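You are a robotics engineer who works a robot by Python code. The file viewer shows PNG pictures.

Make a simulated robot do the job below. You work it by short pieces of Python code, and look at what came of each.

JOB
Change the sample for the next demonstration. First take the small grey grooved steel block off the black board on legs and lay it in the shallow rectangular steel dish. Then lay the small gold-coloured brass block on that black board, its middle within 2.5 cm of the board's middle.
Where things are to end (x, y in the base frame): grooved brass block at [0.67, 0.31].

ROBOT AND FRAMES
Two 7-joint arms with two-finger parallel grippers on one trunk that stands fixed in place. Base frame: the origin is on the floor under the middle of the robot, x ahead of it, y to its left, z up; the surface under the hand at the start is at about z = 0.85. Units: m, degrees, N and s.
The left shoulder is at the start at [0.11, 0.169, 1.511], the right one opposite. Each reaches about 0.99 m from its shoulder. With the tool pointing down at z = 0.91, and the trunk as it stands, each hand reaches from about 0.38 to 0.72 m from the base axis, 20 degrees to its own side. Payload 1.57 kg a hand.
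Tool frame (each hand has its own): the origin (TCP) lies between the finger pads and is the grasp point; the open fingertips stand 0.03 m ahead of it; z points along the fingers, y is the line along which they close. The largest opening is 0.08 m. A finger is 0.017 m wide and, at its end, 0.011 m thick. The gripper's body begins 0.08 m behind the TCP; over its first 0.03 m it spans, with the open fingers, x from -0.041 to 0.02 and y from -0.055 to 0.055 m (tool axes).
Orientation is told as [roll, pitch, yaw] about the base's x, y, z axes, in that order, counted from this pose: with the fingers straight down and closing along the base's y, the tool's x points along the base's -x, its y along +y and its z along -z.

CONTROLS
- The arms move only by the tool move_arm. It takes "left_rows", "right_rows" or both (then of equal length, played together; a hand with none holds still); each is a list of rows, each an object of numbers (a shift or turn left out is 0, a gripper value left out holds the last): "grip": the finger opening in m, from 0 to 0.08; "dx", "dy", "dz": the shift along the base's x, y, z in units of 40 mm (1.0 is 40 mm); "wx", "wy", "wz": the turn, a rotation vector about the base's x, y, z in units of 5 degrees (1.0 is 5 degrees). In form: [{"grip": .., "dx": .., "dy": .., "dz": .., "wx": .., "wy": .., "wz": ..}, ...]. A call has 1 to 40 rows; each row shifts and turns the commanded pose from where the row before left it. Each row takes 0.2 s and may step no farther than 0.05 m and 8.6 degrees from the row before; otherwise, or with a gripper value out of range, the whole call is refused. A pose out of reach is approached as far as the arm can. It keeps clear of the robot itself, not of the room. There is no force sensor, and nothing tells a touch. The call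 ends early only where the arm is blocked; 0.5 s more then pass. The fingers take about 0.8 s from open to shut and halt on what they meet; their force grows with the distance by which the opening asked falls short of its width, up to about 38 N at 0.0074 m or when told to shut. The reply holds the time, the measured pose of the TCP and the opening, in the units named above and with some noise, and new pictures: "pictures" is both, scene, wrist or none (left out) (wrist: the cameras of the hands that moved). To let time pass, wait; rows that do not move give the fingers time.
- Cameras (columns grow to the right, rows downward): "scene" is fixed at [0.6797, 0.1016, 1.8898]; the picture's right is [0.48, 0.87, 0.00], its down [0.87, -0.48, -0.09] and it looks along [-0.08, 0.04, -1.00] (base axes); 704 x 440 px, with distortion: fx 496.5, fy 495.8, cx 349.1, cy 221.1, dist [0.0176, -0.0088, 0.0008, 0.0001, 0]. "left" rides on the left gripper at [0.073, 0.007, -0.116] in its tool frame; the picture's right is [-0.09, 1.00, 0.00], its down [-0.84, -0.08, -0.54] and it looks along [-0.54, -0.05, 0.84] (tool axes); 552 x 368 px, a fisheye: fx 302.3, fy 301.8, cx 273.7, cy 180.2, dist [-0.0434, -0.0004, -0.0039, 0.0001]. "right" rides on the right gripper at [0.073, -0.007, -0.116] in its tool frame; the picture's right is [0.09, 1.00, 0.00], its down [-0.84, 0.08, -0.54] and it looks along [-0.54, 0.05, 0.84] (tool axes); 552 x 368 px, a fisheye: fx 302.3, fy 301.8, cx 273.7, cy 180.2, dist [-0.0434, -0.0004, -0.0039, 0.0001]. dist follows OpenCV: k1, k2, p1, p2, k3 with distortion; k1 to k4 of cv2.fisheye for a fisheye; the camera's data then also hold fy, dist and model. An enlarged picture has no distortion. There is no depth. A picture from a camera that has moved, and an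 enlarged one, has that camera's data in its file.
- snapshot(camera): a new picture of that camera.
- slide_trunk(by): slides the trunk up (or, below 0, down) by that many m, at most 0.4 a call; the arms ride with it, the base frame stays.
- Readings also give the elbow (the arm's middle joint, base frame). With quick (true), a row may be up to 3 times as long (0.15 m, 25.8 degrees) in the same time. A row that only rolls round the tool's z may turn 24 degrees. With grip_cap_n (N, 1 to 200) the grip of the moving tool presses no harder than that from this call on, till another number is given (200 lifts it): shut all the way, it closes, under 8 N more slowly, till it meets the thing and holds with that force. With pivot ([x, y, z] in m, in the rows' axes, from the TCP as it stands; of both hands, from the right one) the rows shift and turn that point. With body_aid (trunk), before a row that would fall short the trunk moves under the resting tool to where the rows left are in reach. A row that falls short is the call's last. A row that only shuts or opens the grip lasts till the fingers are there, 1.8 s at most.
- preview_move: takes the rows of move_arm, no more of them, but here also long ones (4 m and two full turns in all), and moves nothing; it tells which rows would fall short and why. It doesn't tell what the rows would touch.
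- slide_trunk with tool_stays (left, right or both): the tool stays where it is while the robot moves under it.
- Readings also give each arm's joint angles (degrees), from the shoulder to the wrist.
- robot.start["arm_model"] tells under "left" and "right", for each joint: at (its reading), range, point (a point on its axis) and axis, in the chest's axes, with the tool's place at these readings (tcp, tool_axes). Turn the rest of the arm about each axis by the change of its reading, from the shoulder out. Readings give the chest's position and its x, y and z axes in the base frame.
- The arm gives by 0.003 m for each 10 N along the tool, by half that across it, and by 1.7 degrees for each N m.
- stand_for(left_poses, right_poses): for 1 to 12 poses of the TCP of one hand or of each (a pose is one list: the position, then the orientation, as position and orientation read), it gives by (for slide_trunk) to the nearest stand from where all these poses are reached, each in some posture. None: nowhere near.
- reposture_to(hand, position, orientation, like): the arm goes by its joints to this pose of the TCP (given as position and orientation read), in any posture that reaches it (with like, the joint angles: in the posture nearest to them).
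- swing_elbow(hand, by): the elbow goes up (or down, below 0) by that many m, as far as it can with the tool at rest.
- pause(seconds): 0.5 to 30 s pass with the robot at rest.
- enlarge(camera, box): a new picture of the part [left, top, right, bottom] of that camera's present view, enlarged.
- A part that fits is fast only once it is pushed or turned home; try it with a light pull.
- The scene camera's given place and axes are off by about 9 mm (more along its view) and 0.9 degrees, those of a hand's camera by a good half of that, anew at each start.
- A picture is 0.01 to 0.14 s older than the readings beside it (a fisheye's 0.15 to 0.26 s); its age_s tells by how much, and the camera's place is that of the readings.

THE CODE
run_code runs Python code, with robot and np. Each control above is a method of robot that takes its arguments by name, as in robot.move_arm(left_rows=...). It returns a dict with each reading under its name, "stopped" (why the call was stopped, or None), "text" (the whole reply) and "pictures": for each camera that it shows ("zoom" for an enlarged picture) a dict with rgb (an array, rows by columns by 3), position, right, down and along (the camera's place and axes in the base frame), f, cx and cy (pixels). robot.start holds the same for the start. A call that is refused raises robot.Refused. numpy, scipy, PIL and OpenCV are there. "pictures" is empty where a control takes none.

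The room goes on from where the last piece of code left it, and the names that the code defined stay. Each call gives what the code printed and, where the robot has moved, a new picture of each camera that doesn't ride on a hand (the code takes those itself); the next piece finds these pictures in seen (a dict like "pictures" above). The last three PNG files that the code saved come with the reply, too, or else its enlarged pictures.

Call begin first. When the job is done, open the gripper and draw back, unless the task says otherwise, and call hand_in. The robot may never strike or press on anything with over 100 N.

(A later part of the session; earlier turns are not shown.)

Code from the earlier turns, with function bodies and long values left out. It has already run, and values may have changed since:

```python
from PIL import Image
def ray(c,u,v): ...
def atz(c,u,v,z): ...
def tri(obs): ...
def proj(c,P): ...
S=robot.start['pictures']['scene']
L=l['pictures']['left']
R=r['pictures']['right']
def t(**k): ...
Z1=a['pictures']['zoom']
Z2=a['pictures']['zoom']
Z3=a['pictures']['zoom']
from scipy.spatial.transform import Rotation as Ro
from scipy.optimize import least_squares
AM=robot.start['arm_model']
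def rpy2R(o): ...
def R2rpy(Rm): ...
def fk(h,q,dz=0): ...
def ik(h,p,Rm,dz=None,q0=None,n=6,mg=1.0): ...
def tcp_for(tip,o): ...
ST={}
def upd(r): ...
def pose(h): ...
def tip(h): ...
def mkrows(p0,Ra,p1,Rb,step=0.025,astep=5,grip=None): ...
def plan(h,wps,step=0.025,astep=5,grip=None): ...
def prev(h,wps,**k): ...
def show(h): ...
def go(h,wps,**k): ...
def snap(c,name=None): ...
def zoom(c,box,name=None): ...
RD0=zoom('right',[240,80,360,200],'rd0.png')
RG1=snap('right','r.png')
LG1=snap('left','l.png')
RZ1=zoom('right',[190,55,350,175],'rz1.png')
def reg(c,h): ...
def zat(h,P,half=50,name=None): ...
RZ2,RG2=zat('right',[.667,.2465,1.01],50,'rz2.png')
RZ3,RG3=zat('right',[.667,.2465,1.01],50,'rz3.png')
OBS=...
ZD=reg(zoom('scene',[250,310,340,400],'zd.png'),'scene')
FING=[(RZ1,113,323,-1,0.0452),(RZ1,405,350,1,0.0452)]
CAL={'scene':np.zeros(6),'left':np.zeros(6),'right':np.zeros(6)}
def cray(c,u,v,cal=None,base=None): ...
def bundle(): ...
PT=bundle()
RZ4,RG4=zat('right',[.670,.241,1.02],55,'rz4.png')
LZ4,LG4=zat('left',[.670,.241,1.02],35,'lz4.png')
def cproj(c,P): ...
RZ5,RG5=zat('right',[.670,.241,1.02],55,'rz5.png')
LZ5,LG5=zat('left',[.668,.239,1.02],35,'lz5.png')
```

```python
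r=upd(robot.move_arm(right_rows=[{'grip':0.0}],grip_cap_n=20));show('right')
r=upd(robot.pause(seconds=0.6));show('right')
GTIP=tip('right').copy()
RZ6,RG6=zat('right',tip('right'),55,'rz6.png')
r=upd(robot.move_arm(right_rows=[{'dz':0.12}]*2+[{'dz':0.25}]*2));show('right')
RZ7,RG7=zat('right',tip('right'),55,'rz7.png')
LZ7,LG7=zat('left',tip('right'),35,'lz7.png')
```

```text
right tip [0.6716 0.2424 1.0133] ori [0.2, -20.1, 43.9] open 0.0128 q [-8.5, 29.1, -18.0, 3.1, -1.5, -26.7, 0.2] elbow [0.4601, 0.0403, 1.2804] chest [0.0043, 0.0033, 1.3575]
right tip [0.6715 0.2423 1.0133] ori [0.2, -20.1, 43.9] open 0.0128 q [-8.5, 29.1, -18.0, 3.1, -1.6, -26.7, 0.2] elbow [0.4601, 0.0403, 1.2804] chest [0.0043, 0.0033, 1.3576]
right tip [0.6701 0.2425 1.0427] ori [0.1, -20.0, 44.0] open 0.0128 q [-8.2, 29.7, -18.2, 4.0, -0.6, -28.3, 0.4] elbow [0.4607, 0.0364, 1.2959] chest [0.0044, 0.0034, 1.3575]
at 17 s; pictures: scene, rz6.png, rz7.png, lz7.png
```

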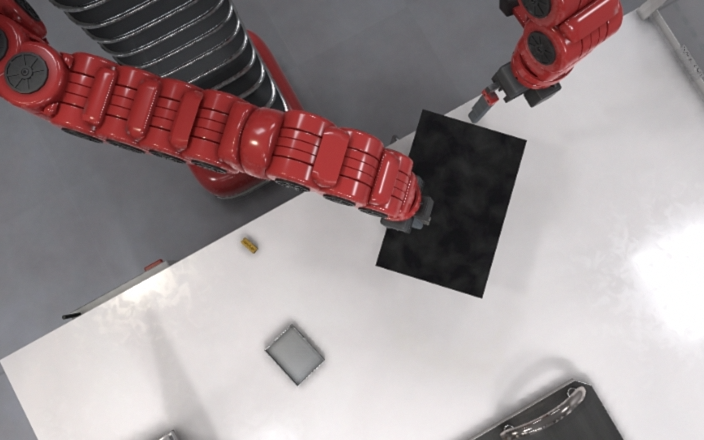

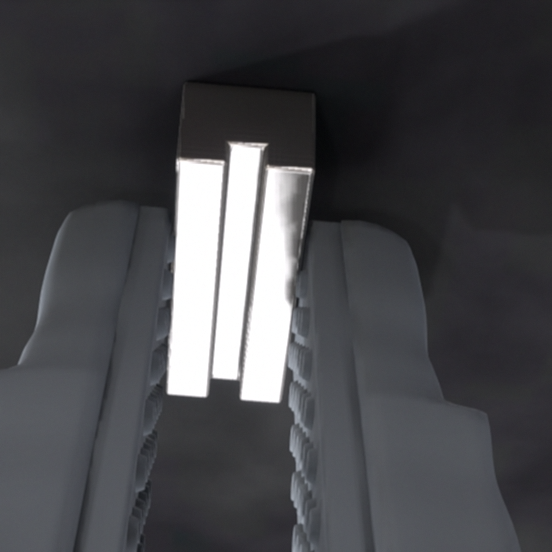

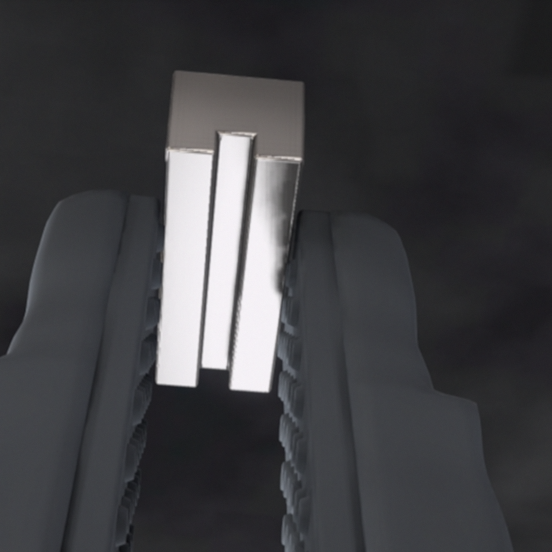

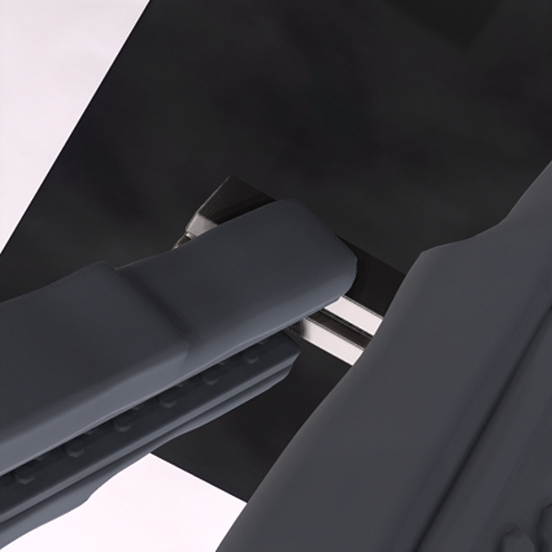

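```python
OBS.update({'dnL':[(ZD,334,68),(RD0,378,33)],'dfL':[(ZD,497,247),(RD0,395,328)],'dfR':[(ZD,364,376),(RD0,181,357)],'dnR':[(ZD,200,196),(RD0,138,68)]})
PT=bundle()
DC=np.mean([PT[n] for n in ['dnL','dfL','dfR','dnR']],0);d=PT['dfL']+PT['dfR']-PT['dnL']-PT['dnR'];print(DC,np.degrees(np.arctan2(d[1],d[0])))
go('right',[([.671,.242,1.06],[0,-20,43.7]),([.72,.02,1.06],[0,-20,25]),([.75,-.06,.97],[0,-20,14])],step=0.02)
RZ8,RG8=zat('right',DC,90,'rz8.png')
Image.fromarray(RG8['rgb']).save('r.png')
```

```text
scene [ 0.4 -7.6  7. ] [-0.01 -0.08 -0.46]
left [-5.1 -6.2  7.5] [ 0.26 -0.13  0.08]
right [-3.5  4.5 -0.2] [-0.32 -0.27 -0.15]
finger [0.0065 0.0019 0.0299] cost 17.164261253387707 186
nR [0.6619 0.2239 1.0198] [0.6 0.7 1.8]
nL [0.6524 0.2334 1.0198] [0.6 0.7 1.8]
fR [0.6878 0.2487 1.0203] [0.6 0.8 1.8]
fL [0.6782 0.258  1.0206] [0.7 0.8 1.9]
bR [0.6618 0.2238 1.0084] [0.8 0.9 1.9]
bL [0.6525 0.2335 1.0084] [0.8 0.9 1.9]
c1 [0.4967 0.3533 1.0057] [1.2 1.8 2.3]
c2 [0.642  0.491  1.0051] [1.6 2.7 2.5]
c3 [0.8458 0.2714 1.0078] [1.8 1.9 2.3]
c4 [0.7028 0.1345 1.008 ] [1.4 1.2 2.1]
dnL [ 0.7259 -0.0668  0.8658] [2.  1.4 5.9]
dfL [ 0.8223 -0.0429  0.8695] [2.2 1.7 5.1]
dfR [ 0.8404 -0.1153  0.8706] [2.6 1.6 5.8]
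dnR [ 0.7438 -0.1394  0.8687] [2.5 1.5 8.3]
[ 0.78309511 -0.09111693  0.8686683 ] 13.982140128947119
right tip [ 0.7504 -0.0613  0.9697] ori [-0.1, -20.3, 13.7] open 0.0128 q [29.4, 20.7, -28.2, 10.2, -25.0, -30.7, -0.1] elbow [0.4652, -0.1291, 1.203] chest [0.0053, 0.0016, 1.3549]
at 22 s; pictures: scene, rz8.png, r.png
```

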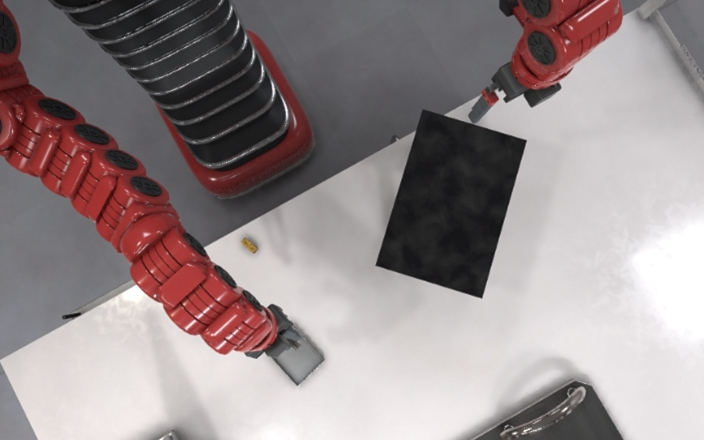

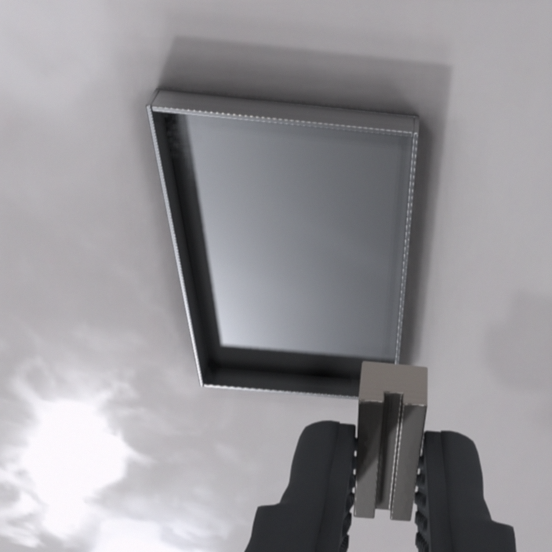

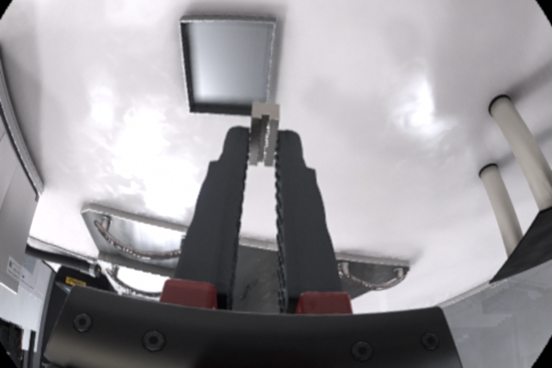

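```python
OBS['dnR'].append((RZ8,147,106));OBS['dnL'].append((RZ8,419,133));OBS['dfR'].append((RZ8,202,387))
go('right',[([.778,-.092,.905],[0,-20,14])],step=0.015)
RZ9,RG9=zat('right',DC,110,'rz9.png')
RZ10,_=zat('right',PT['dnR'],40,'rz10.png')
RZ11,_=zat('right',PT['dfR'],40,'rz11.png')
```

```text
right tip [ 0.7768 -0.0901  0.9053] ori [0.0, -19.8, 14.0] open 0.0128 q [24.5, 23.7, -20.1, 4.4, -12.0, -24.2, -0.4] elbow [0.4923, -0.1606, 1.1974] chest [0.0054, 0.0015, 1.3549]
at 24 s; pictures: scene, rz9.png, rz10.png, rz11.png
```

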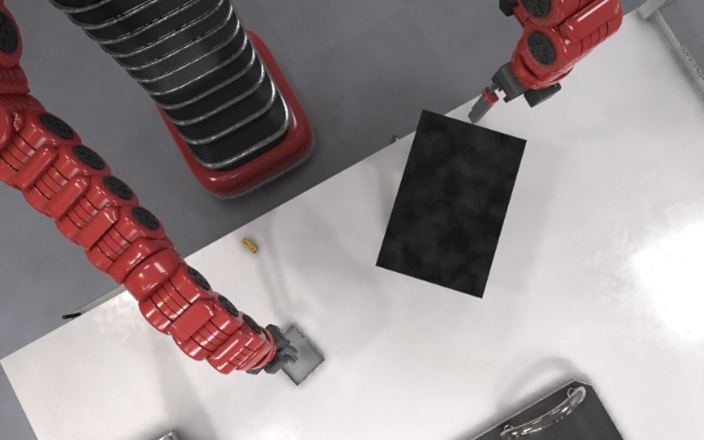

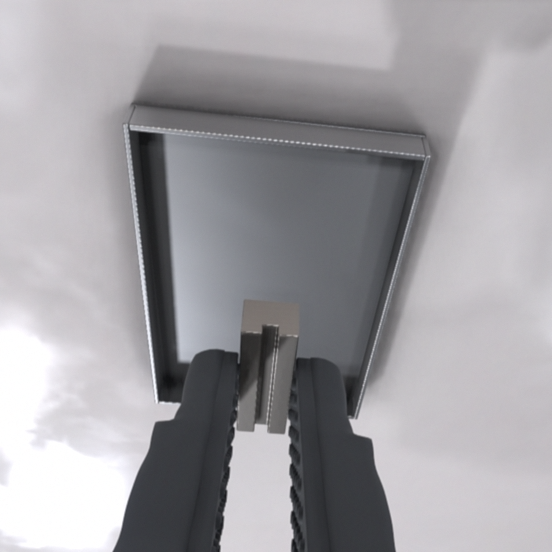

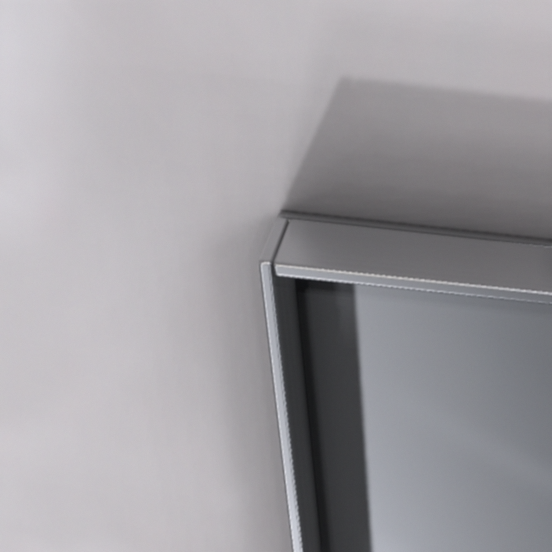

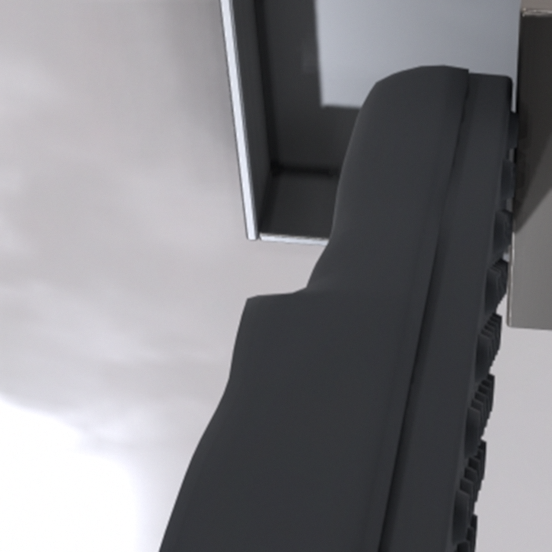

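```python
OBS['dnR'].append((RZ10,261,262));OBS['dfR'].append((RZ11,247,240));OBS['dnL'].append((RZ9,431,156));OBS['dfL'].append((RZ9,357,419))
PT=bundle()
DC=np.mean([PT[n] for n in ['dnL','dfL','dfR','dnR']],0);print(DC)
def zbelow(c,u,v,P):
    o,d=cray(c,u,v);t=((np.array(P)-o)[:2]@d[:2])/(d[:2]@d[:2]);return o+t*d
def catz(c,u,v,z):
    o,d=cray(c,u,v);return o+d*(z-o[2])/d[2]
print('outer bottom',zbelow(RZ10,281,211,PT['dnR']))
ir=catz(RZ11,259,234,PT['dfR'][2]);print('inner floor',ir,zbelow(RZ11,272,170,ir))
```

```text
scene [ 0.2 -9.7  6.1] [ 0.14 -0.12 -0.23]
left [-4.6 -6.6  6.5] [ 0.25 -0.13  0.02]
right [-3.2  4.1 -0.9] [-0.44 -0.38 -0.22]
finger [0.0062 0.002  0.0299] cost 21.84345966806727 207
nR [0.6618 0.2238 1.0203] [0.6 0.7 1.8]
nL [0.6523 0.2333 1.0203] [0.6 0.7 1.8]
fR [0.6876 0.2487 1.0209] [0.6 0.8 1.7]
fL [0.678  0.258  1.0214] [0.7 0.7 1.9]
bR [0.6617 0.2237 1.009 ] [0.8 0.9 1.9]
bL [0.6523 0.2334 1.009 ] [0.8 0.9 2. ]
c1 [0.4962 0.3528 1.0067] [1.2 1.8 2.3]
c2 [0.6412 0.4907 1.0067] [1.4 2.7 2.3]
c3 [0.8454 0.2717 1.009 ] [1.7 1.8 2.2]
c4 [0.7026 0.1346 1.009 ] [1.5 1.1 2.2]
dnL [ 0.7267 -0.0652  0.869 ] [1.4 0.7 2.7]
dfL [ 0.8232 -0.0415  0.8696] [1.6 0.9 2.2]
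dfR [ 0.8418 -0.114   0.8697] [1.8 0.8 2.2]
dnR [ 0.7453 -0.1383  0.8687] [1.7 0.7 3.2]
[ 0.78423151 -0.08975813  0.86925461]
outer bottom [ 0.74521998 -0.13840709  0.85662117]
inner floor [ 0.83993332 -0.11325657  0.8697199 ] [ 0.83993325 -0.11325499  0.85948969]
at 24 s; pictures: none, as the robot has not moved
```

```python
go('right',[([.784,-.0895,.885],[0,-20.1,14])],step=0.01)
go('right',[([.784,-.0895,.867],[0,-20.1,14])],step=0.005)
A1,_=zat('right',tip('right'),55,'a1.png')
go('right',[([.784,-.0895,.863],[0,-20.1,14])],step=0.002)
A2,_=zat('right',tip('right'),55,'a2.png')
```

```text
right tip [ 0.7843 -0.0899  0.8844] ori [0.0, -19.8, 14.1] open 0.0128 q [18.8, 25.1, -16.0, 1.7, -7.5, -21.4, -0.9] elbow [0.5044, -0.1569, 1.1993] chest [0.0054, 0.0015, 1.3549]
right tip [ 0.7844 -0.0905  0.867 ] ori [0.0, -20.6, 13.9] open 0.0128 q [17.6, 24.8, -15.1, 1.1, -7.4, -20.1, -1.3] elbow [0.5052, -0.1565, 1.1887] chest [0.0054, 0.0015, 1.3549]
right tip [ 0.7836 -0.089   0.864 ] ori [-0.1, -19.8, 14.0] open 0.0128 q [14.4, 25.4, -13.1, 0.3, -5.6, -19.7, -1.9] elbow [0.5099, -0.1505, 1.1917] chest [0.0054, 0.0015, 1.3549]
at 29 s; pictures: scene, a1.png, a2.png
```

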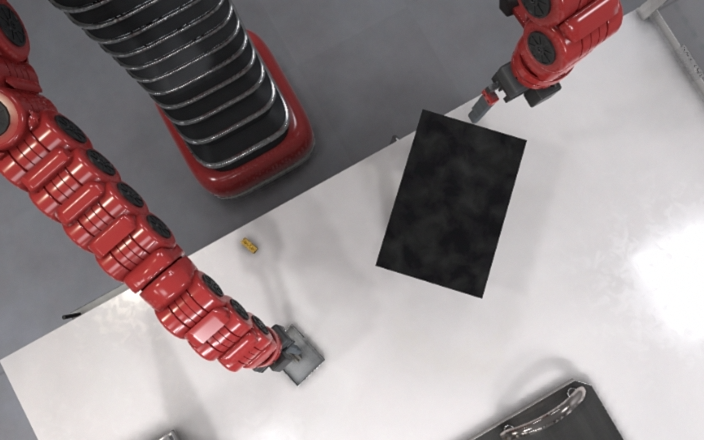

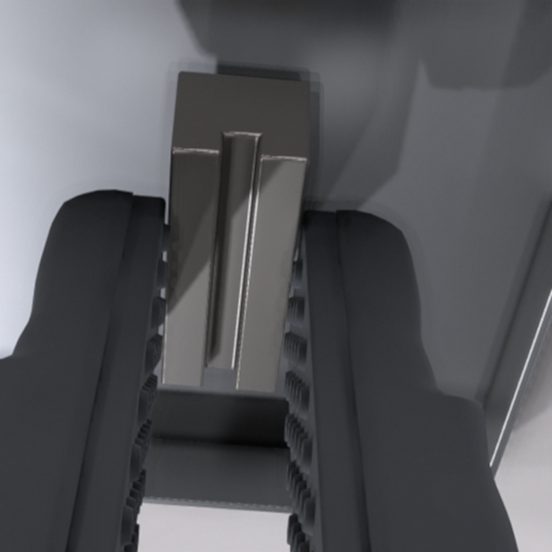

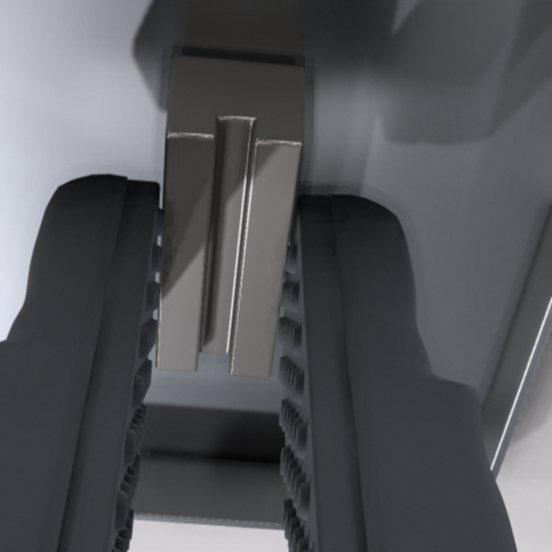

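```python
r=upd(robot.move_arm(right_rows=[{'dz':-0.025}]*2));show('right')
A3,_=zat('right',tip('right')+[0,0,-0.002],70,'a3.png')
```

```text
right tip [ 0.7839 -0.0897  0.8627] ori [0.0, -19.8, 14.1] open 0.0128 q [13.3, 25.4, -12.4, 0.3, -5.0, -19.5, -2.4] elbow [0.5092, -0.1535, 1.1892] chest [0.0054, 0.0016, 1.3549]
at 30 s; pictures: scene, a3.png
```

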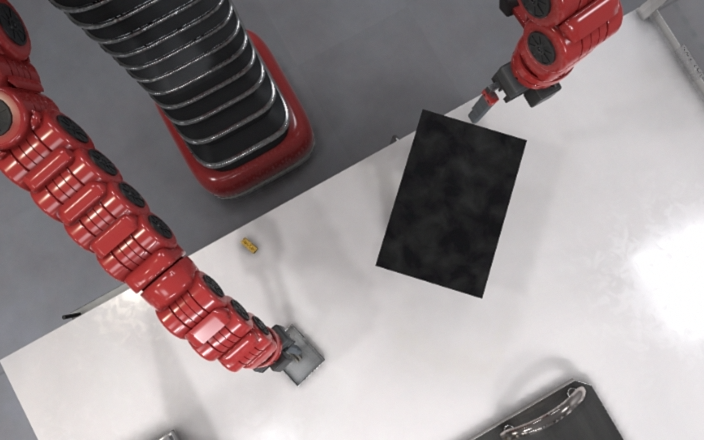

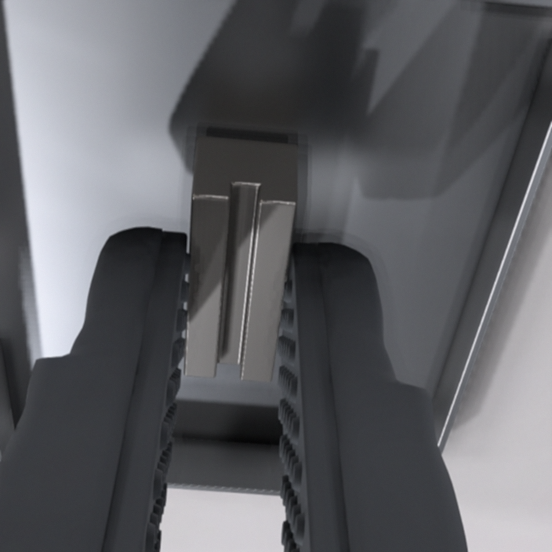

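```python
r=upd(robot.move_arm(right_rows=[{'dz':-0.019}]*2));show('right')
A4,_=zat('right',tip('right')+[0,0,-0.002],70,'a4.png')
```

```text
right tip [ 0.7839 -0.0899  0.8625] ori [0.0, -20.0, 14.1] open 0.0128 q [13.4, 25.3, -12.4, 0.3, -5.2, -19.5, -2.3] elbow [0.5092, -0.1535, 1.1892] chest [0.005, 0.0015, 1.355]
at 30 s; pictures: scene, a4.png
```

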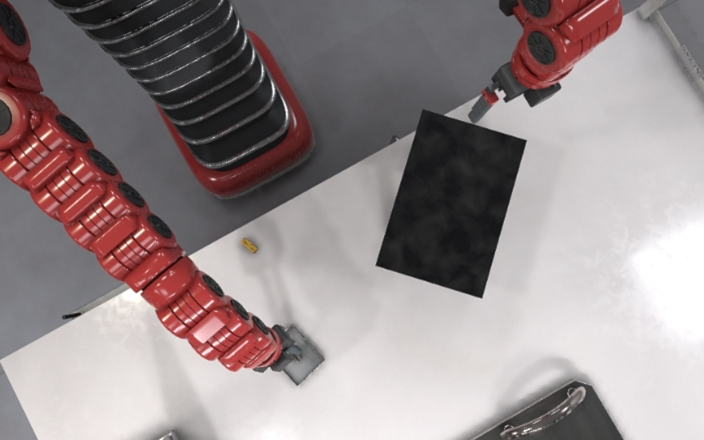

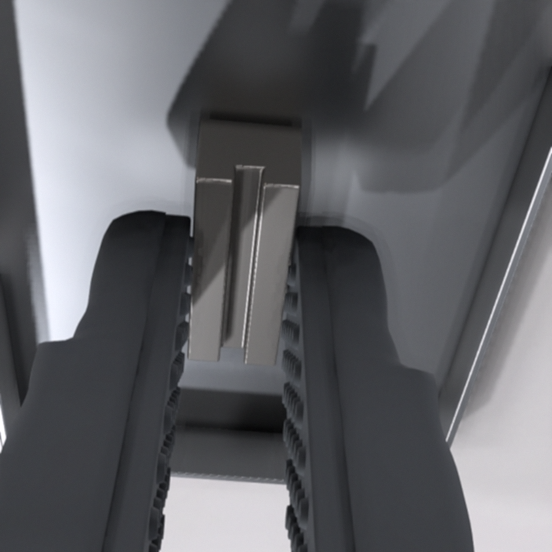

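```python
r=upd(robot.move_arm(right_rows=[{'dz':0.03},{'grip':0.02},{'grip':0.03},{}]));show('right')
A5,_=zat('right',tip('right'),70,'a5.png')
t_=tip('right')
go('right',[(t_+[0,0,0.02],[0,-20,14])],step=0.007)
go('right',[([.76,-.10,.96],[0,-20,14])],step=0.02)
A6,_=zat('right',DC,80,'a6.png')
```

```text
right tip [ 0.7839 -0.0907  0.8613] ori [-0.1, -19.8, 14.1] open 0.0299 q [12.9, 25.4, -12.1, 0.3, -5.0, -19.5, -2.5] elbow [0.5062, -0.1518, 1.189] chest [0.0054, 0.0015, 1.3549]
right tip [ 0.7843 -0.0883  0.8803] ori [0.2, -20.1, 13.9] open 0.0299 q [19.2, 25.4, -16.3, 0.9, -7.1, -20.6, -0.4] elbow [0.5016, -0.1596, 1.1966] chest [0.0054, 0.0015, 1.3549]
right tip [ 0.7576 -0.1007  0.961 ] ori [0.1, -20.2, 13.8] open 0.0299 q [41.0, 24.2, -30.7, 4.9, -16.2, -26.7, 2.5] elbow [0.4724, -0.1792, 1.231] chest [0.0053, 0.0014, 1.3549]
at 35 s; pictures: scene, a5.png, a6.png
```

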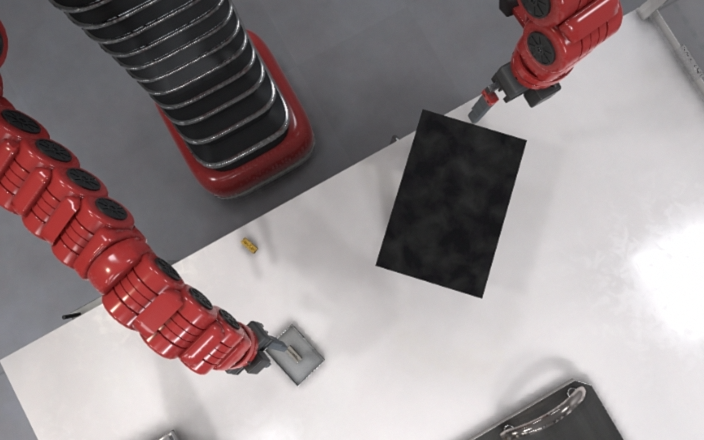

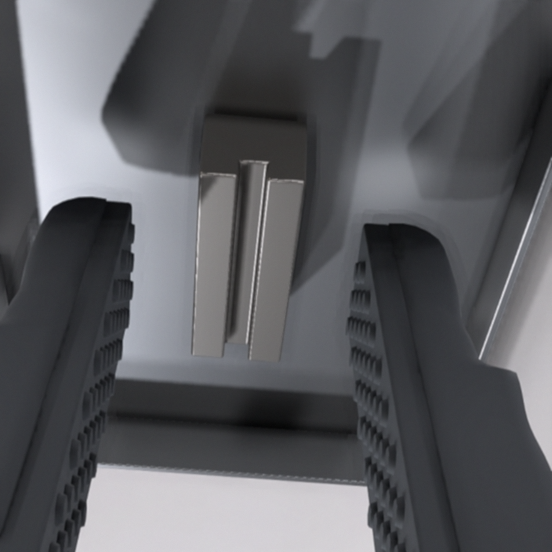

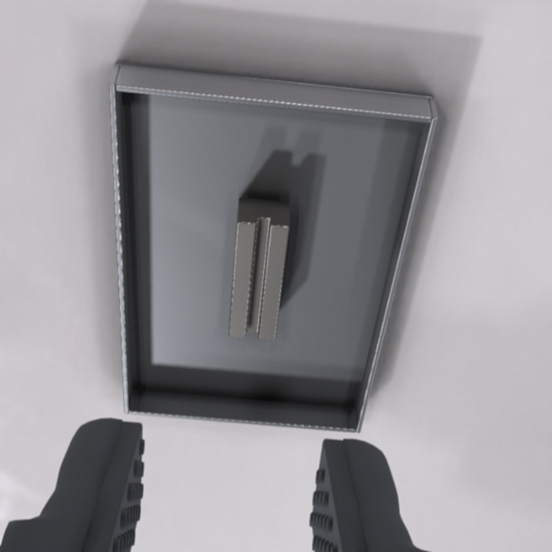

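```python
BC=np.mean([catz(Z2,*uv,0.8685) for uv in [(302,153),(416,254),(380,294),(266,194)]],0);print(BC)
wps=[([.70,-.16,1.03],[0,-10,5]),([.62,-.30,1.10],[0,0,0])]
r=prev('right',wps)
if 'every row' in r['text']:
    go('right',wps,step=0.03)
RB1,RGB1=zat('right',BC,35,'rb1.png')
Image.fromarray(RGB1['rgb']).save('r.png')
for pitch in [0,-10,-20]:
  for dz in [0.03,0,-0.05,-0.1]:
    out=[]
    for tp,y in [([.543,-.06,.86],20),([.543,-.06,.95],20),([.56,-0.03,1.05],10),([.62,0.12,1.05],10),([.67,.312,1.05],10),([.67,.312,1.01],10)]:
        o=[0,pitch,y];out.append(ik('left',tcp_for(tp,o),rpy2R(o),dz=dz,n=3,mg=2)[0])
    print('L',pitch,dz,out)
```

```text
[ 0.54336968 -0.06548242  0.8685    ]
right hand would fall short: row 9 (row 9: joint 3, 6 at its end (1 is at the shoulder); short by 0.012 m and 1.0 degrees; another posture of the arm reaches the last pose; with body_aid the robot looks for a place from which the rows are in reach)
L 0 0.03 [0.0, 0.0, 0.0, 0.0, 0.0, 0.0]
L 0 0 [0.0, 0.0, 0.0, 0.03, 0.0, 0.0]
L 0 -0.05 [0.0, 0.0, 0.04, 0.0, 0.0, 0.0]
L 0 -0.1 [0.0, 0.0, 2.44, 0.0, 0.35, 0.0]
L -10 0.03 [0.0, 0.0, 0.0, 0.0, 0.0, 0.0]
L -10 0 [0.0, 0.0, 0.0, 0.0, 0.0, 0.0]
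L -10 -0.05 [0.0, 0.0, 3.64, 0.0, 0.0, 0.0]
L -10 -0.1 [0.0, 0.0, 5.01, 1.28, 0.0, 0.0]
L -20 0.03 [0.0, 0.0, 0.0, 0.0, 0.0, 0.0]
L -20 0 [0.0, 0.0, 0.59, 0.27, 0.0, 0.0]
L -20 -0.05 [0.0, 0.0, 5.38, 3.33, 0.0, 0.0]
L -20 -0.1 [0.01, 0.0, 0.0, 3.72, 0.0, 0.0]
at 35 s; pictures: scene, rb1.png, r.png
```

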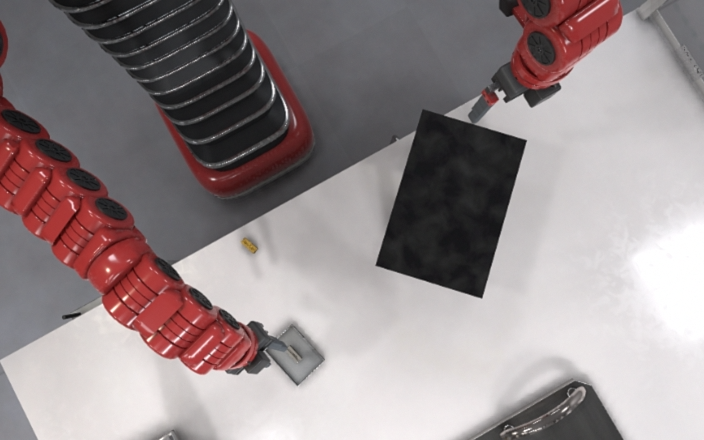

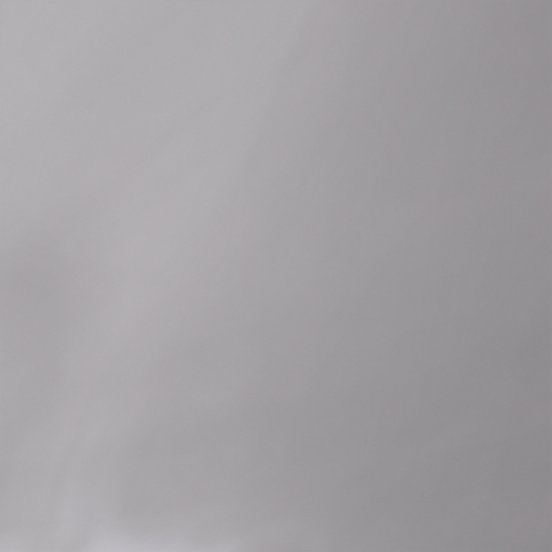

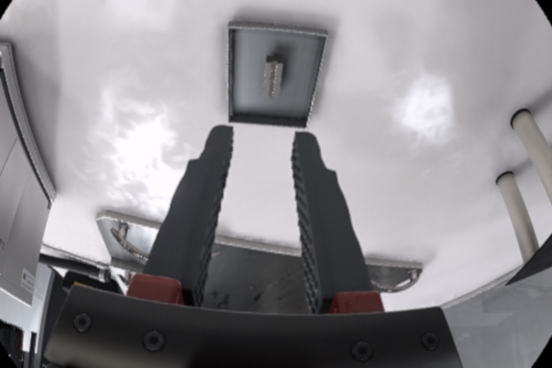

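```python
r=upd(robot.slide_trunk(by=0.07));show('right');show('left')
for wps in [[([.70,-.18,1.10],[0,-8,5]),([.64,-.28,1.13],[0,0,0])],[([.70,-.18,1.10],[0,-8,5]),([.68,-.28,1.13],[0,0,0])]]:
    r=prev('right',wps)
    if 'every row' in r['text']:
        go('right',wps,step=0.03);break
RB1,RGB1=zat('right',BC,35,'rb1.png')
Image.fromarray(RGB1['rgb']).save('r.png')
prev('left',[([.58,.25,1.12],[0,-5,0]),([.55,0.0,1.08],[0,-8,10]),([.543,-.065,1.0],[0,-8,20]),([.543,-.065,.86],[0,-8,20])]);
```

```text
right tip [ 0.7577 -0.1001  1.0305] ori [0.2, -20.2, 13.8] open 0.0299 q [40.5, 24.2, -30.4, 4.9, -16.2, -26.7, 2.3] elbow [0.4743, -0.1803, 1.2985] chest [0.0047, 0.0011, 1.4264]
left tip [0.5785 0.4178 1.2204] ori [-0.1, 0.1, 0.0] open 0.0801 q [81.8, 37.4, -32.9, 5.2, 23.2, -39.4, -6.2] elbow [0.3819, 0.3956, 1.4711] chest [0.0047, 0.0011, 1.4264]
every row is in reach
right tip [ 0.6395 -0.2804  1.1299] ori [-0.2, 0.1, 0.5] open 0.0299 q [65.9, 32.4, -35.3, 4.3, 6.9, -36.4, 6.5] elbow [0.4428, -0.304, 1.4011] chest [0.0033, 0.0002, 1.427]
left hand would fall short: row 2, 3, 4, 5, 6, 7, 8, 9, 10, 11, 12, 13, 14, 15, 16, 17, 18, 19, 20, 21, 22, 23, 24, 25, 26, 27, 28, 29, 30 (row 2: joint 2, 3, 6 at its end (1 is at the shoulder); short by 0.021 m and 1.0 degrees; another posture of the arm reaches the last pose; with body_aid the robot looks for a place from which the rows are in reach)
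at 39 s; pictures: scene, rb1.png, r.png
```

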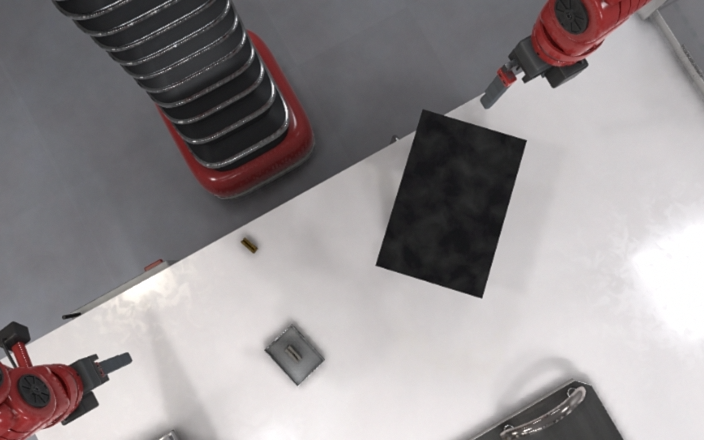

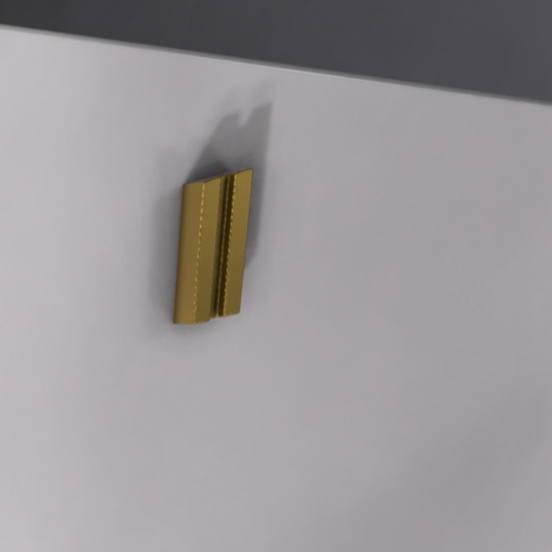

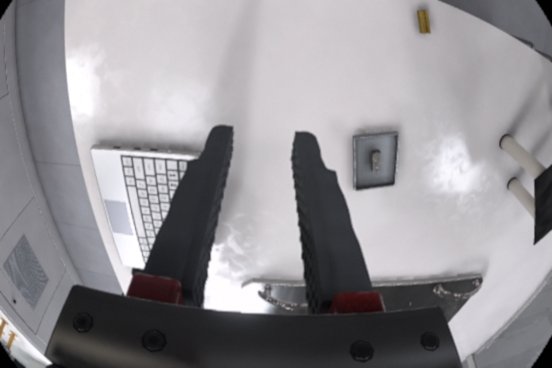

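```python
for wps in [
 [([.66,.40,1.15],[0,-5,0]),([.67,.2,1.09],[0,-8,5]),([.60,-0.02,1.07],[0,-8,15]),([.543,-.065,0.95],[0,-8,20]),([.543,-.065,.86],[0,-8,20])],
 [([.68,.42,1.2],[0,-3,0]),([.68,.3,1.09],[0,-8,5]),([.65,.1,1.08],[0,-8,10]),([.58,-0.05,1.05],[0,-8,20]),([.543,-.065,0.93],[0,-8,20]),([.543,-.065,.86],[0,-8,20])],
 ]:
    prev('left',wps,step=0.035)
```

```text
left hand would fall short: row 9, 11, 12, 13, 14, 15, 16, 17 (row 9: joint 3, 6 at its end (1 is at the shoulder); short by 0.012 m and 0.0 degrees; another posture of the arm reaches the last pose; with body_aid the robot looks for a place from which the rows are in reach)
left hand would fall short: row 11, 12, 13, 14, 15, 16, 17, 18, 19 (row 11: joint 3, 6 at its end (1 is at the shoulder); short by 0.01 m and 0.0 degrees; another posture of the arm reaches the last pose; with body_aid the robot looks for a place from which the rows are in reach)
at 39 s; pictures: scene
```

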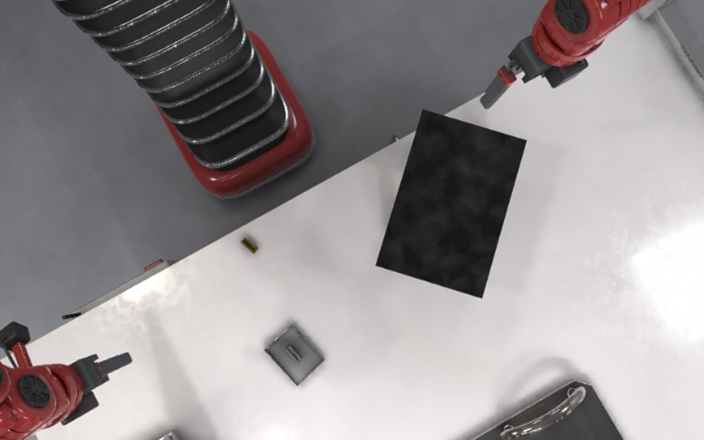

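```python
def ikc(h,tp,o,dz,q0=None,n=5):
    p=tcp_for(tp,o);Rm=rpy2R(o);rg=np.array(AM[h]['range']);mid=rg.mean(1);hw=(rg[:,1]-rg[:,0])/2
    rs=np.random.RandomState(1);best=None
    def f(x):
        pp,RR=fk(h,x,dz)
        return np.r_[(pp-p)*1000,Ro.from_matrix(RR@Rm.T).as_rotvec()*200,np.abs((x-mid)/hw)**3]
    for k in range(n):
        x0=np.array(q0,float) if (k==0 and q0 is not None) else mid+hw*rs.uniform(-.5,.5,7)*np.array([.5,1,1,1,.4,1,.4])
        s=least_squares(f,np.clip(x0,rg[:,0]+.1,rg[:,1]-.1),bounds=(rg[:,0],rg[:,1]),max_nfev=100,x_scale=20.)
        if best is None or s.cost<best.cost:best=s
    return round(float(np.linalg.norm(best.fun[:6])),1),round(float(np.max(np.abs((best.x-mid)/hw))),2),best.x.round()
for pitch in [0,-10]:
  for dz in [0,0.05]:
    print(pitch,dz)
    for tp,y in [([.543,-.065,.86],20),([.543,-.065,.95],20),([.58,-0.05,1.05],10),([.65,0.12,1.05],10),([.67,.312,1.05],10),([.67,.312,1.01],10)]:
        print('  ',tp,ikc('left',tp,[0,pitch,y],dz,n=3))
```

```text
0 0
   [0.543, -0.065, 0.86] (0.0, 0.52, array([-40.,  22.,  11.,  -2.,  10., -20.,  34.]))
   [0.543, -0.065, 0.95] (0.0, 0.67, array([-50.,  27.,  19.,  -5.,   6., -21.,  29.]))
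   [0.58, -0.05, 1.05] (0.0, 0.82, array([-50.,  32.,  21.,  -4.,  -3., -26.,  18.]))
   [0.65, 0.12, 1.05] (0.0, 0.8, array([-25.,  31.,  17.,  -2.,  -1., -28.,   1.]))
   [0.67, 0.312, 1.05] (0.0, 0.78, array([ 12.,  30.,   4.,  -2.,  -0., -28., -10.]))
   [0.67, 0.312, 1.01] (0.0, 0.73, array([ 26.,  29.,  -7.,  -1.,  -1., -27.,  -3.]))
0 0.05
   [0.543, -0.065, 0.86] (0.0, 0.51, array([-18.,  20.,  -5.,   0.,  -6., -20.,  49.]))
   [0.543, -0.065, 0.95] (0.0, 0.58, array([-46.,  24.,  16.,  -3.,  10., -21.,  30.]))
   [0.58, -0.05, 1.05] (0.0, 0.74, array([-47.,  29.,  19.,  -4.,   2., -25.,  18.]))
   [0.65, 0.12, 1.05] (0.0, 0.72, array([-21.,  28.,  15.,  -2.,   2., -26.,   2.]))
   [0.67, 0.312, 1.05] (0.0, 0.71, array([ 26.,  28.,  -6.,  -1.,  -1., -27.,  -3.]))
   [0.67, 0.312, 1.01] (0.0, 0.7, array([ 24.,  26.,  -5.,   1.,  -2., -27.,  -4.]))
-10 0
   [0.543, -0.065, 0.86] (0.0, 0.5, array([-52.,  22.,  16.,  -3.,   8., -16.,  38.]))
   [0.543, -0.065, 0.95] (0.0, 0.68, array([-58.,  27.,  22.,  -7.,  -0., -17.,  35.]))
   [0.58, -0.05, 1.05] (0.0, 0.92, array([ -1.,  35., -21., -11.,   2., -17.,  51.]))
   [0.65, 0.12, 1.05] (0.0, 1.0, array([-40.,  17.,  34.,  16.,  45., -39.,  19.]))
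   [0.67, 0.312, 1.05] (0.0, 0.78, array([ -9.,  30.,  21.,  -1.,   3., -25., -23.]))
   [0.67, 0.312, 1.01] (0.0, 0.72, array([ -7.,  28.,  19.,  -1.,   7., -24., -22.]))
-10 0.05
   [0.543, -0.065, 0.86] (0.0, 0.43, array([-44.,  19.,  10.,  -0.,   4., -17.,  45.]))
   [0.543, -0.065, 0.95] (0.0, 0.58, array([-55.,  24.,  19.,  -5.,   6., -16.,  36.]))
   [0.58, -0.05, 1.05] (0.0, 0.81, array([  0.,  31., -22., -10.,  -7., -16.,  58.]))
   [0.65, 0.12, 1.05] (0.0, 0.95, array([-38.,  15.,  32.,  16.,  44., -37.,  21.]))
   [0.67, 0.312, 1.05] (0.0, 0.7, array([ -6.,  28.,  18.,  -1.,   8., -23., -22.]))
   [0.67, 0.312, 1.01] (0.0, 0.64, array([ -2.,  26.,  16.,  -1.,  10., -22., -21.]))
at 39 s; pictures: none, as the robot has not moved
```

```python
r=upd(robot.slide_trunk(by=0.045));show('left');print(ST['trunk travel left (down, up)'])
W1=[([.66,.41,1.22],[0,-2,0]),([.68,.31,1.08],[0,-3,0]),([.66,.12,1.07],[0,-3,5]),([.61,-0.04,1.05],[0,-3,10]),([.55,-.065,0.95],[0,-3,20]),([.543,-.065,.86],[0,-3,20])]
prev('left',W1,step=0.035);
prev('left',W1[:2],step=0.035);
```

```text
left tip [0.5789 0.4173 1.2646] ori [-0.1, 0.1, 0.0] open 0.0801 q [81.4, 37.5, -32.6, 5.2, 23.2, -39.5, -6.3] elbow [0.3832, 0.3956, 1.5133] chest [0.0049, 0.0, 1.4694]
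[-0.871, 0.019]
every row is in reach
every row is in reach
at 40 s; pictures: scene
```

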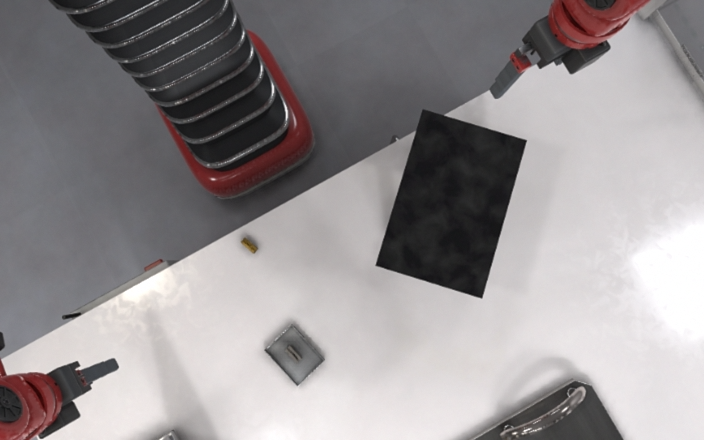

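```python
go('left',W1[:2],step=0.035,grip=0.04)
LA=reg(snap('left','la.png'),'left')
r=prev('left',W1[2:],step=0.03)
if 'every row' in r['text']:
    go('left',W1[2:4],step=0.03)
    LBZ0,LB0=zat('left',BC,40)
    go('left',W1[4:5],step=0.025)
    LBZ1,LB1=zat('left',BC,50,'lb1.png')
    Image.fromarray(LBZ0['rgb']).save('lb0.png')
```

```text
left tip [0.6788 0.3069 1.0822] ori [0.1, -3.3, -0.2] open 0.0401 q [55.6, 30.9, -28.0, -1.1, 2.3, -27.9, 0.1] elbow [0.4689, 0.3081, 1.4131] chest [0.0049, -0.0005, 1.4851]
every row is in reach
left tip [ 0.6073 -0.0378  1.0504] ori [0.1, -2.5, 10.0] open 0.0401 q [28.4, 35.2, -36.7, -5.6, 13.5, -23.6, 50.3] elbow [0.4572, 0.0689, 1.4228] chest [0.0045, -0.0011, 1.4727]
left tip [ 0.5521 -0.0645  0.9486] ori [0.0, -3.5, 20.2] open 0.0401 q [13.7, 34.5, -34.3, -12.6, 13.0, -14.7, 65.2] elbow [0.4354, 0.015, 1.3785] chest [0.0047, -0.0013, 1.4751]
at 48 s; pictures: scene, la.png, lb1.png, lb0.png
```

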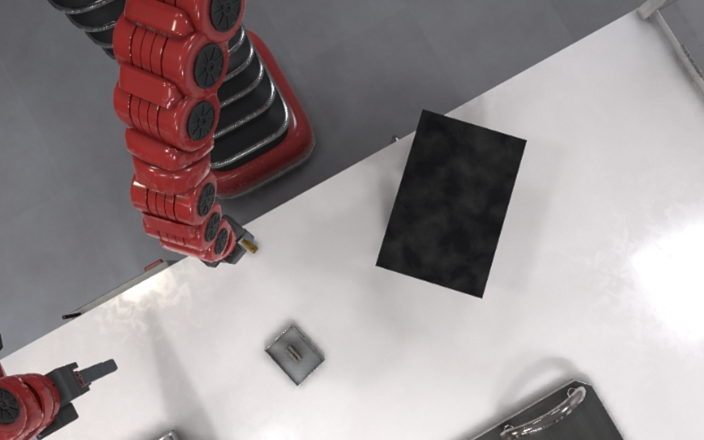

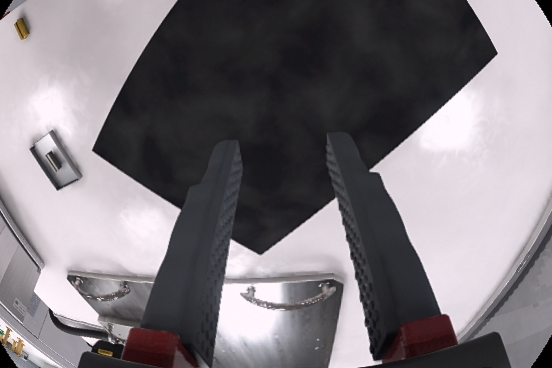

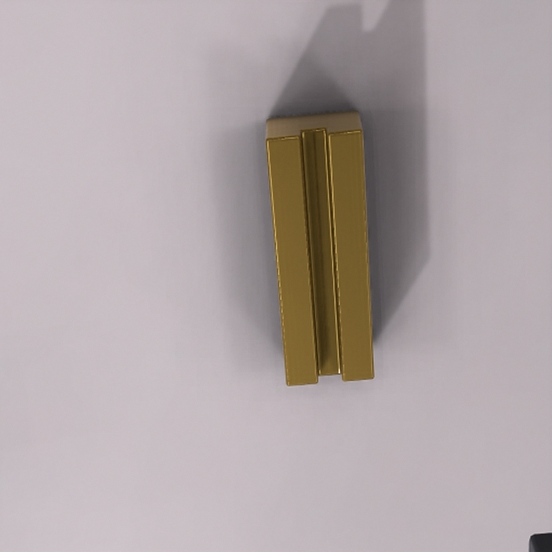

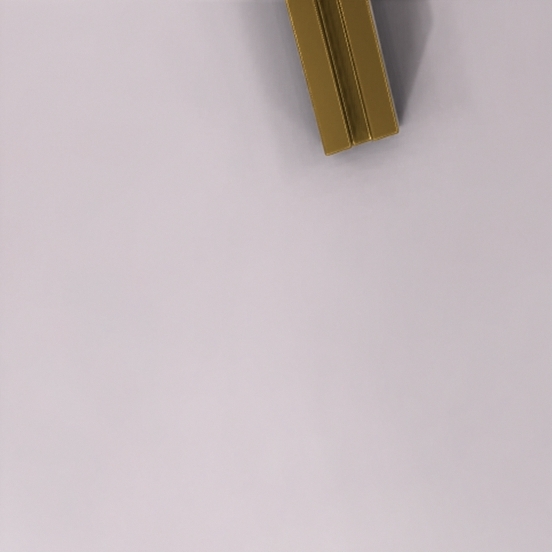

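```python
go('left',[([.543,-.065,0.90],[0,-3,20])],step=0.02)
LBZ2,LB2=zat('left',tip('left')+[0,0,-0.015],65,'lb2.png')
RBZ2,RB2=zat('right',BC,35,'rb2.png')
```

```text
left tip [ 0.5412 -0.064   0.9019] ori [-0.1, -2.9, 20.0] open 0.0401 q [9.4, 30.8, -28.8, -12.4, -1.2, -13.5, 69.3] elbow [0.444, 0.0156, 1.3404] chest [0.0038, -0.0006, 1.4771]
at 49 s; pictures: scene, lb2.png, rb2.png
```

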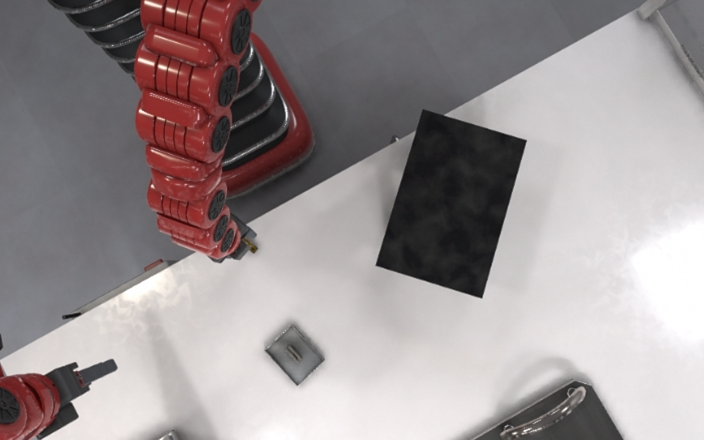

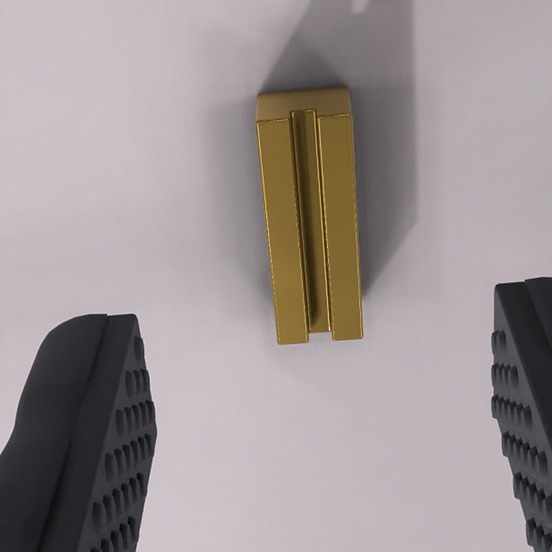

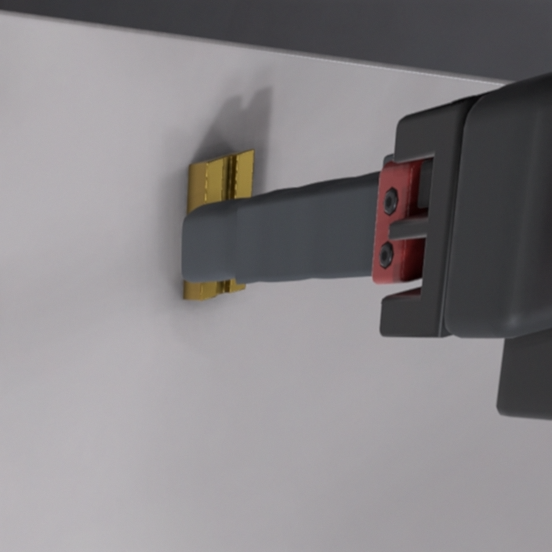

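```python
OBS.update({
'BnR':[(Z2,266,194),(LBZ1,266,139),(LBZ2,257,122),(RB1,204,180),(RBZ2,207,161)],
'BnL':[(Z2,302,153),(LBZ1,362,131),(LBZ2,352,114),(RB1,253,169),(RBZ2,255,150)],
'BfR':[(Z2,380,294),(LBZ1,287,386),(LBZ2,277,345),(LBZ0,325,156)],
'BfL':[(Z2,416,254),(LBZ1,374,379),(LBZ2,363,338),(LBZ0,399,132),(RB1,240,314),(RBZ2,245,289)],
})
OBS['c2'].append((LA,497.5,53));OBS['c3'].append((LA,260,254.5));OBS['c4'].append((LA,91.5,150))
FING+= [(LBZ2,135,314,-1,0.0401),(LBZ2,496,284,1,0.0401)]
PT=bundle()
BC=np.mean([PT[n] for n in ['BnL','BfL','BfR','BnR']],0);d=PT['BfL']+PT['BfR']-PT['BnL']-PT['BnR'];print(BC,np.degrees(np.arctan2(d[1],d[0])))
print(zbelow(LBZ2,257,94,PT['BnR']),zbelow(RB1,183,184,PT['BnR']))
print('board mid',np.mean([PT[n] for n in ['c1','c2','c3','c4']],0))
```

```text
scene [-3.4 -9.   4.2] [ 0.12 -0.34 -0.39]
left [-4.8 -3.5 13.4] [ 0.88 -0.4   0.2 ]
right [-3.7  4.2 -0.3] [-0.42 -0.23 -0.29]
finger [0.0064 0.0017 0.0298] cost 35.93337891475623 282
nR [0.6619 0.2241 1.0198] [0.6 0.7 1.6]
nL [0.6524 0.2336 1.0197] [0.6 0.7 1.7]
fR [0.6877 0.2489 1.0203] [0.6 0.7 1.6]
fL [0.6781 0.2582 1.0207] [0.7 0.7 1.7]
bR [0.6618 0.2239 1.0084] [0.8 0.8 1.8]
bL [0.6524 0.2335 1.0084] [0.7 0.9 1.8]
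c1 [0.4969 0.3534 1.0056] [1.  1.  1.9]
c2 [0.6404 0.4892 1.0066] [1.1 1.5 2. ]
c3 [0.8451 0.2718 1.0084] [1.5 1.3 1.9]
c4 [0.7028 0.135  1.0081] [1.2 1.  1.9]
dnL [ 0.7266 -0.065   0.8684] [1.1 0.6 2.3]
dfL [ 0.8229 -0.0415  0.869 ] [1.2 0.7 1.9]
dfR [ 0.8412 -0.1139  0.8696] [1.3 0.7 1.8]
dnR [ 0.7448 -0.1378  0.8695] [1.3 0.7 2.6]
BnR [ 0.5285 -0.0767  0.8665] [1.  0.7 2.4]
BnL [ 0.5242 -0.0646  0.867 ] [1.  0.7 2.5]
BfR [ 0.5622 -0.0646  0.8664] [1.  0.6 2.3]
BfL [ 0.558  -0.0525  0.8664] [1.  0.7 2.2]
[ 0.54322328 -0.06458173  0.86656835] 19.705573783439764
[ 0.52844312 -0.0762957   0.85601341] [ 0.52882637 -0.07661862  0.85471647]
board mid [0.67131143 0.31235674 1.00716909]
at 49 s; pictures: none, as the robot has not moved
```

```python
go('left',[([.5432,-.0646,0.875],[0,-3,19.8])],step=0.01)
go('left',[([.5432,-.0646,0.8605],[0,-3,19.8])],step=0.005)
LBZ3,LB3=zat('left',tip('left'),65,'lb3.png')
RBZ3,RB3=zat('right',BC,25,'rb3.png')
```

```text
left tip [ 0.5443 -0.0676  0.8738] ori [-0.1, -2.8, 20.0] open 0.0401 q [5.0, 28.7, -24.3, -11.5, -8.6, -13.4, 70.2] elbow [0.4445, 0.0116, 1.3128] chest [0.0038, -0.0005, 1.477]
left tip [ 0.5438 -0.0633  0.861 ] ori [-0.1, -2.9, 19.6] open 0.0401 q [3.9, 27.8, -22.7, -11.1, -11.3, -13.3, 69.6] elbow [0.4482, 0.0149, 1.2982] chest [0.0037, -0.0005, 1.477]
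at 52 s; pictures: scene, lb3.png, rb3.png
```

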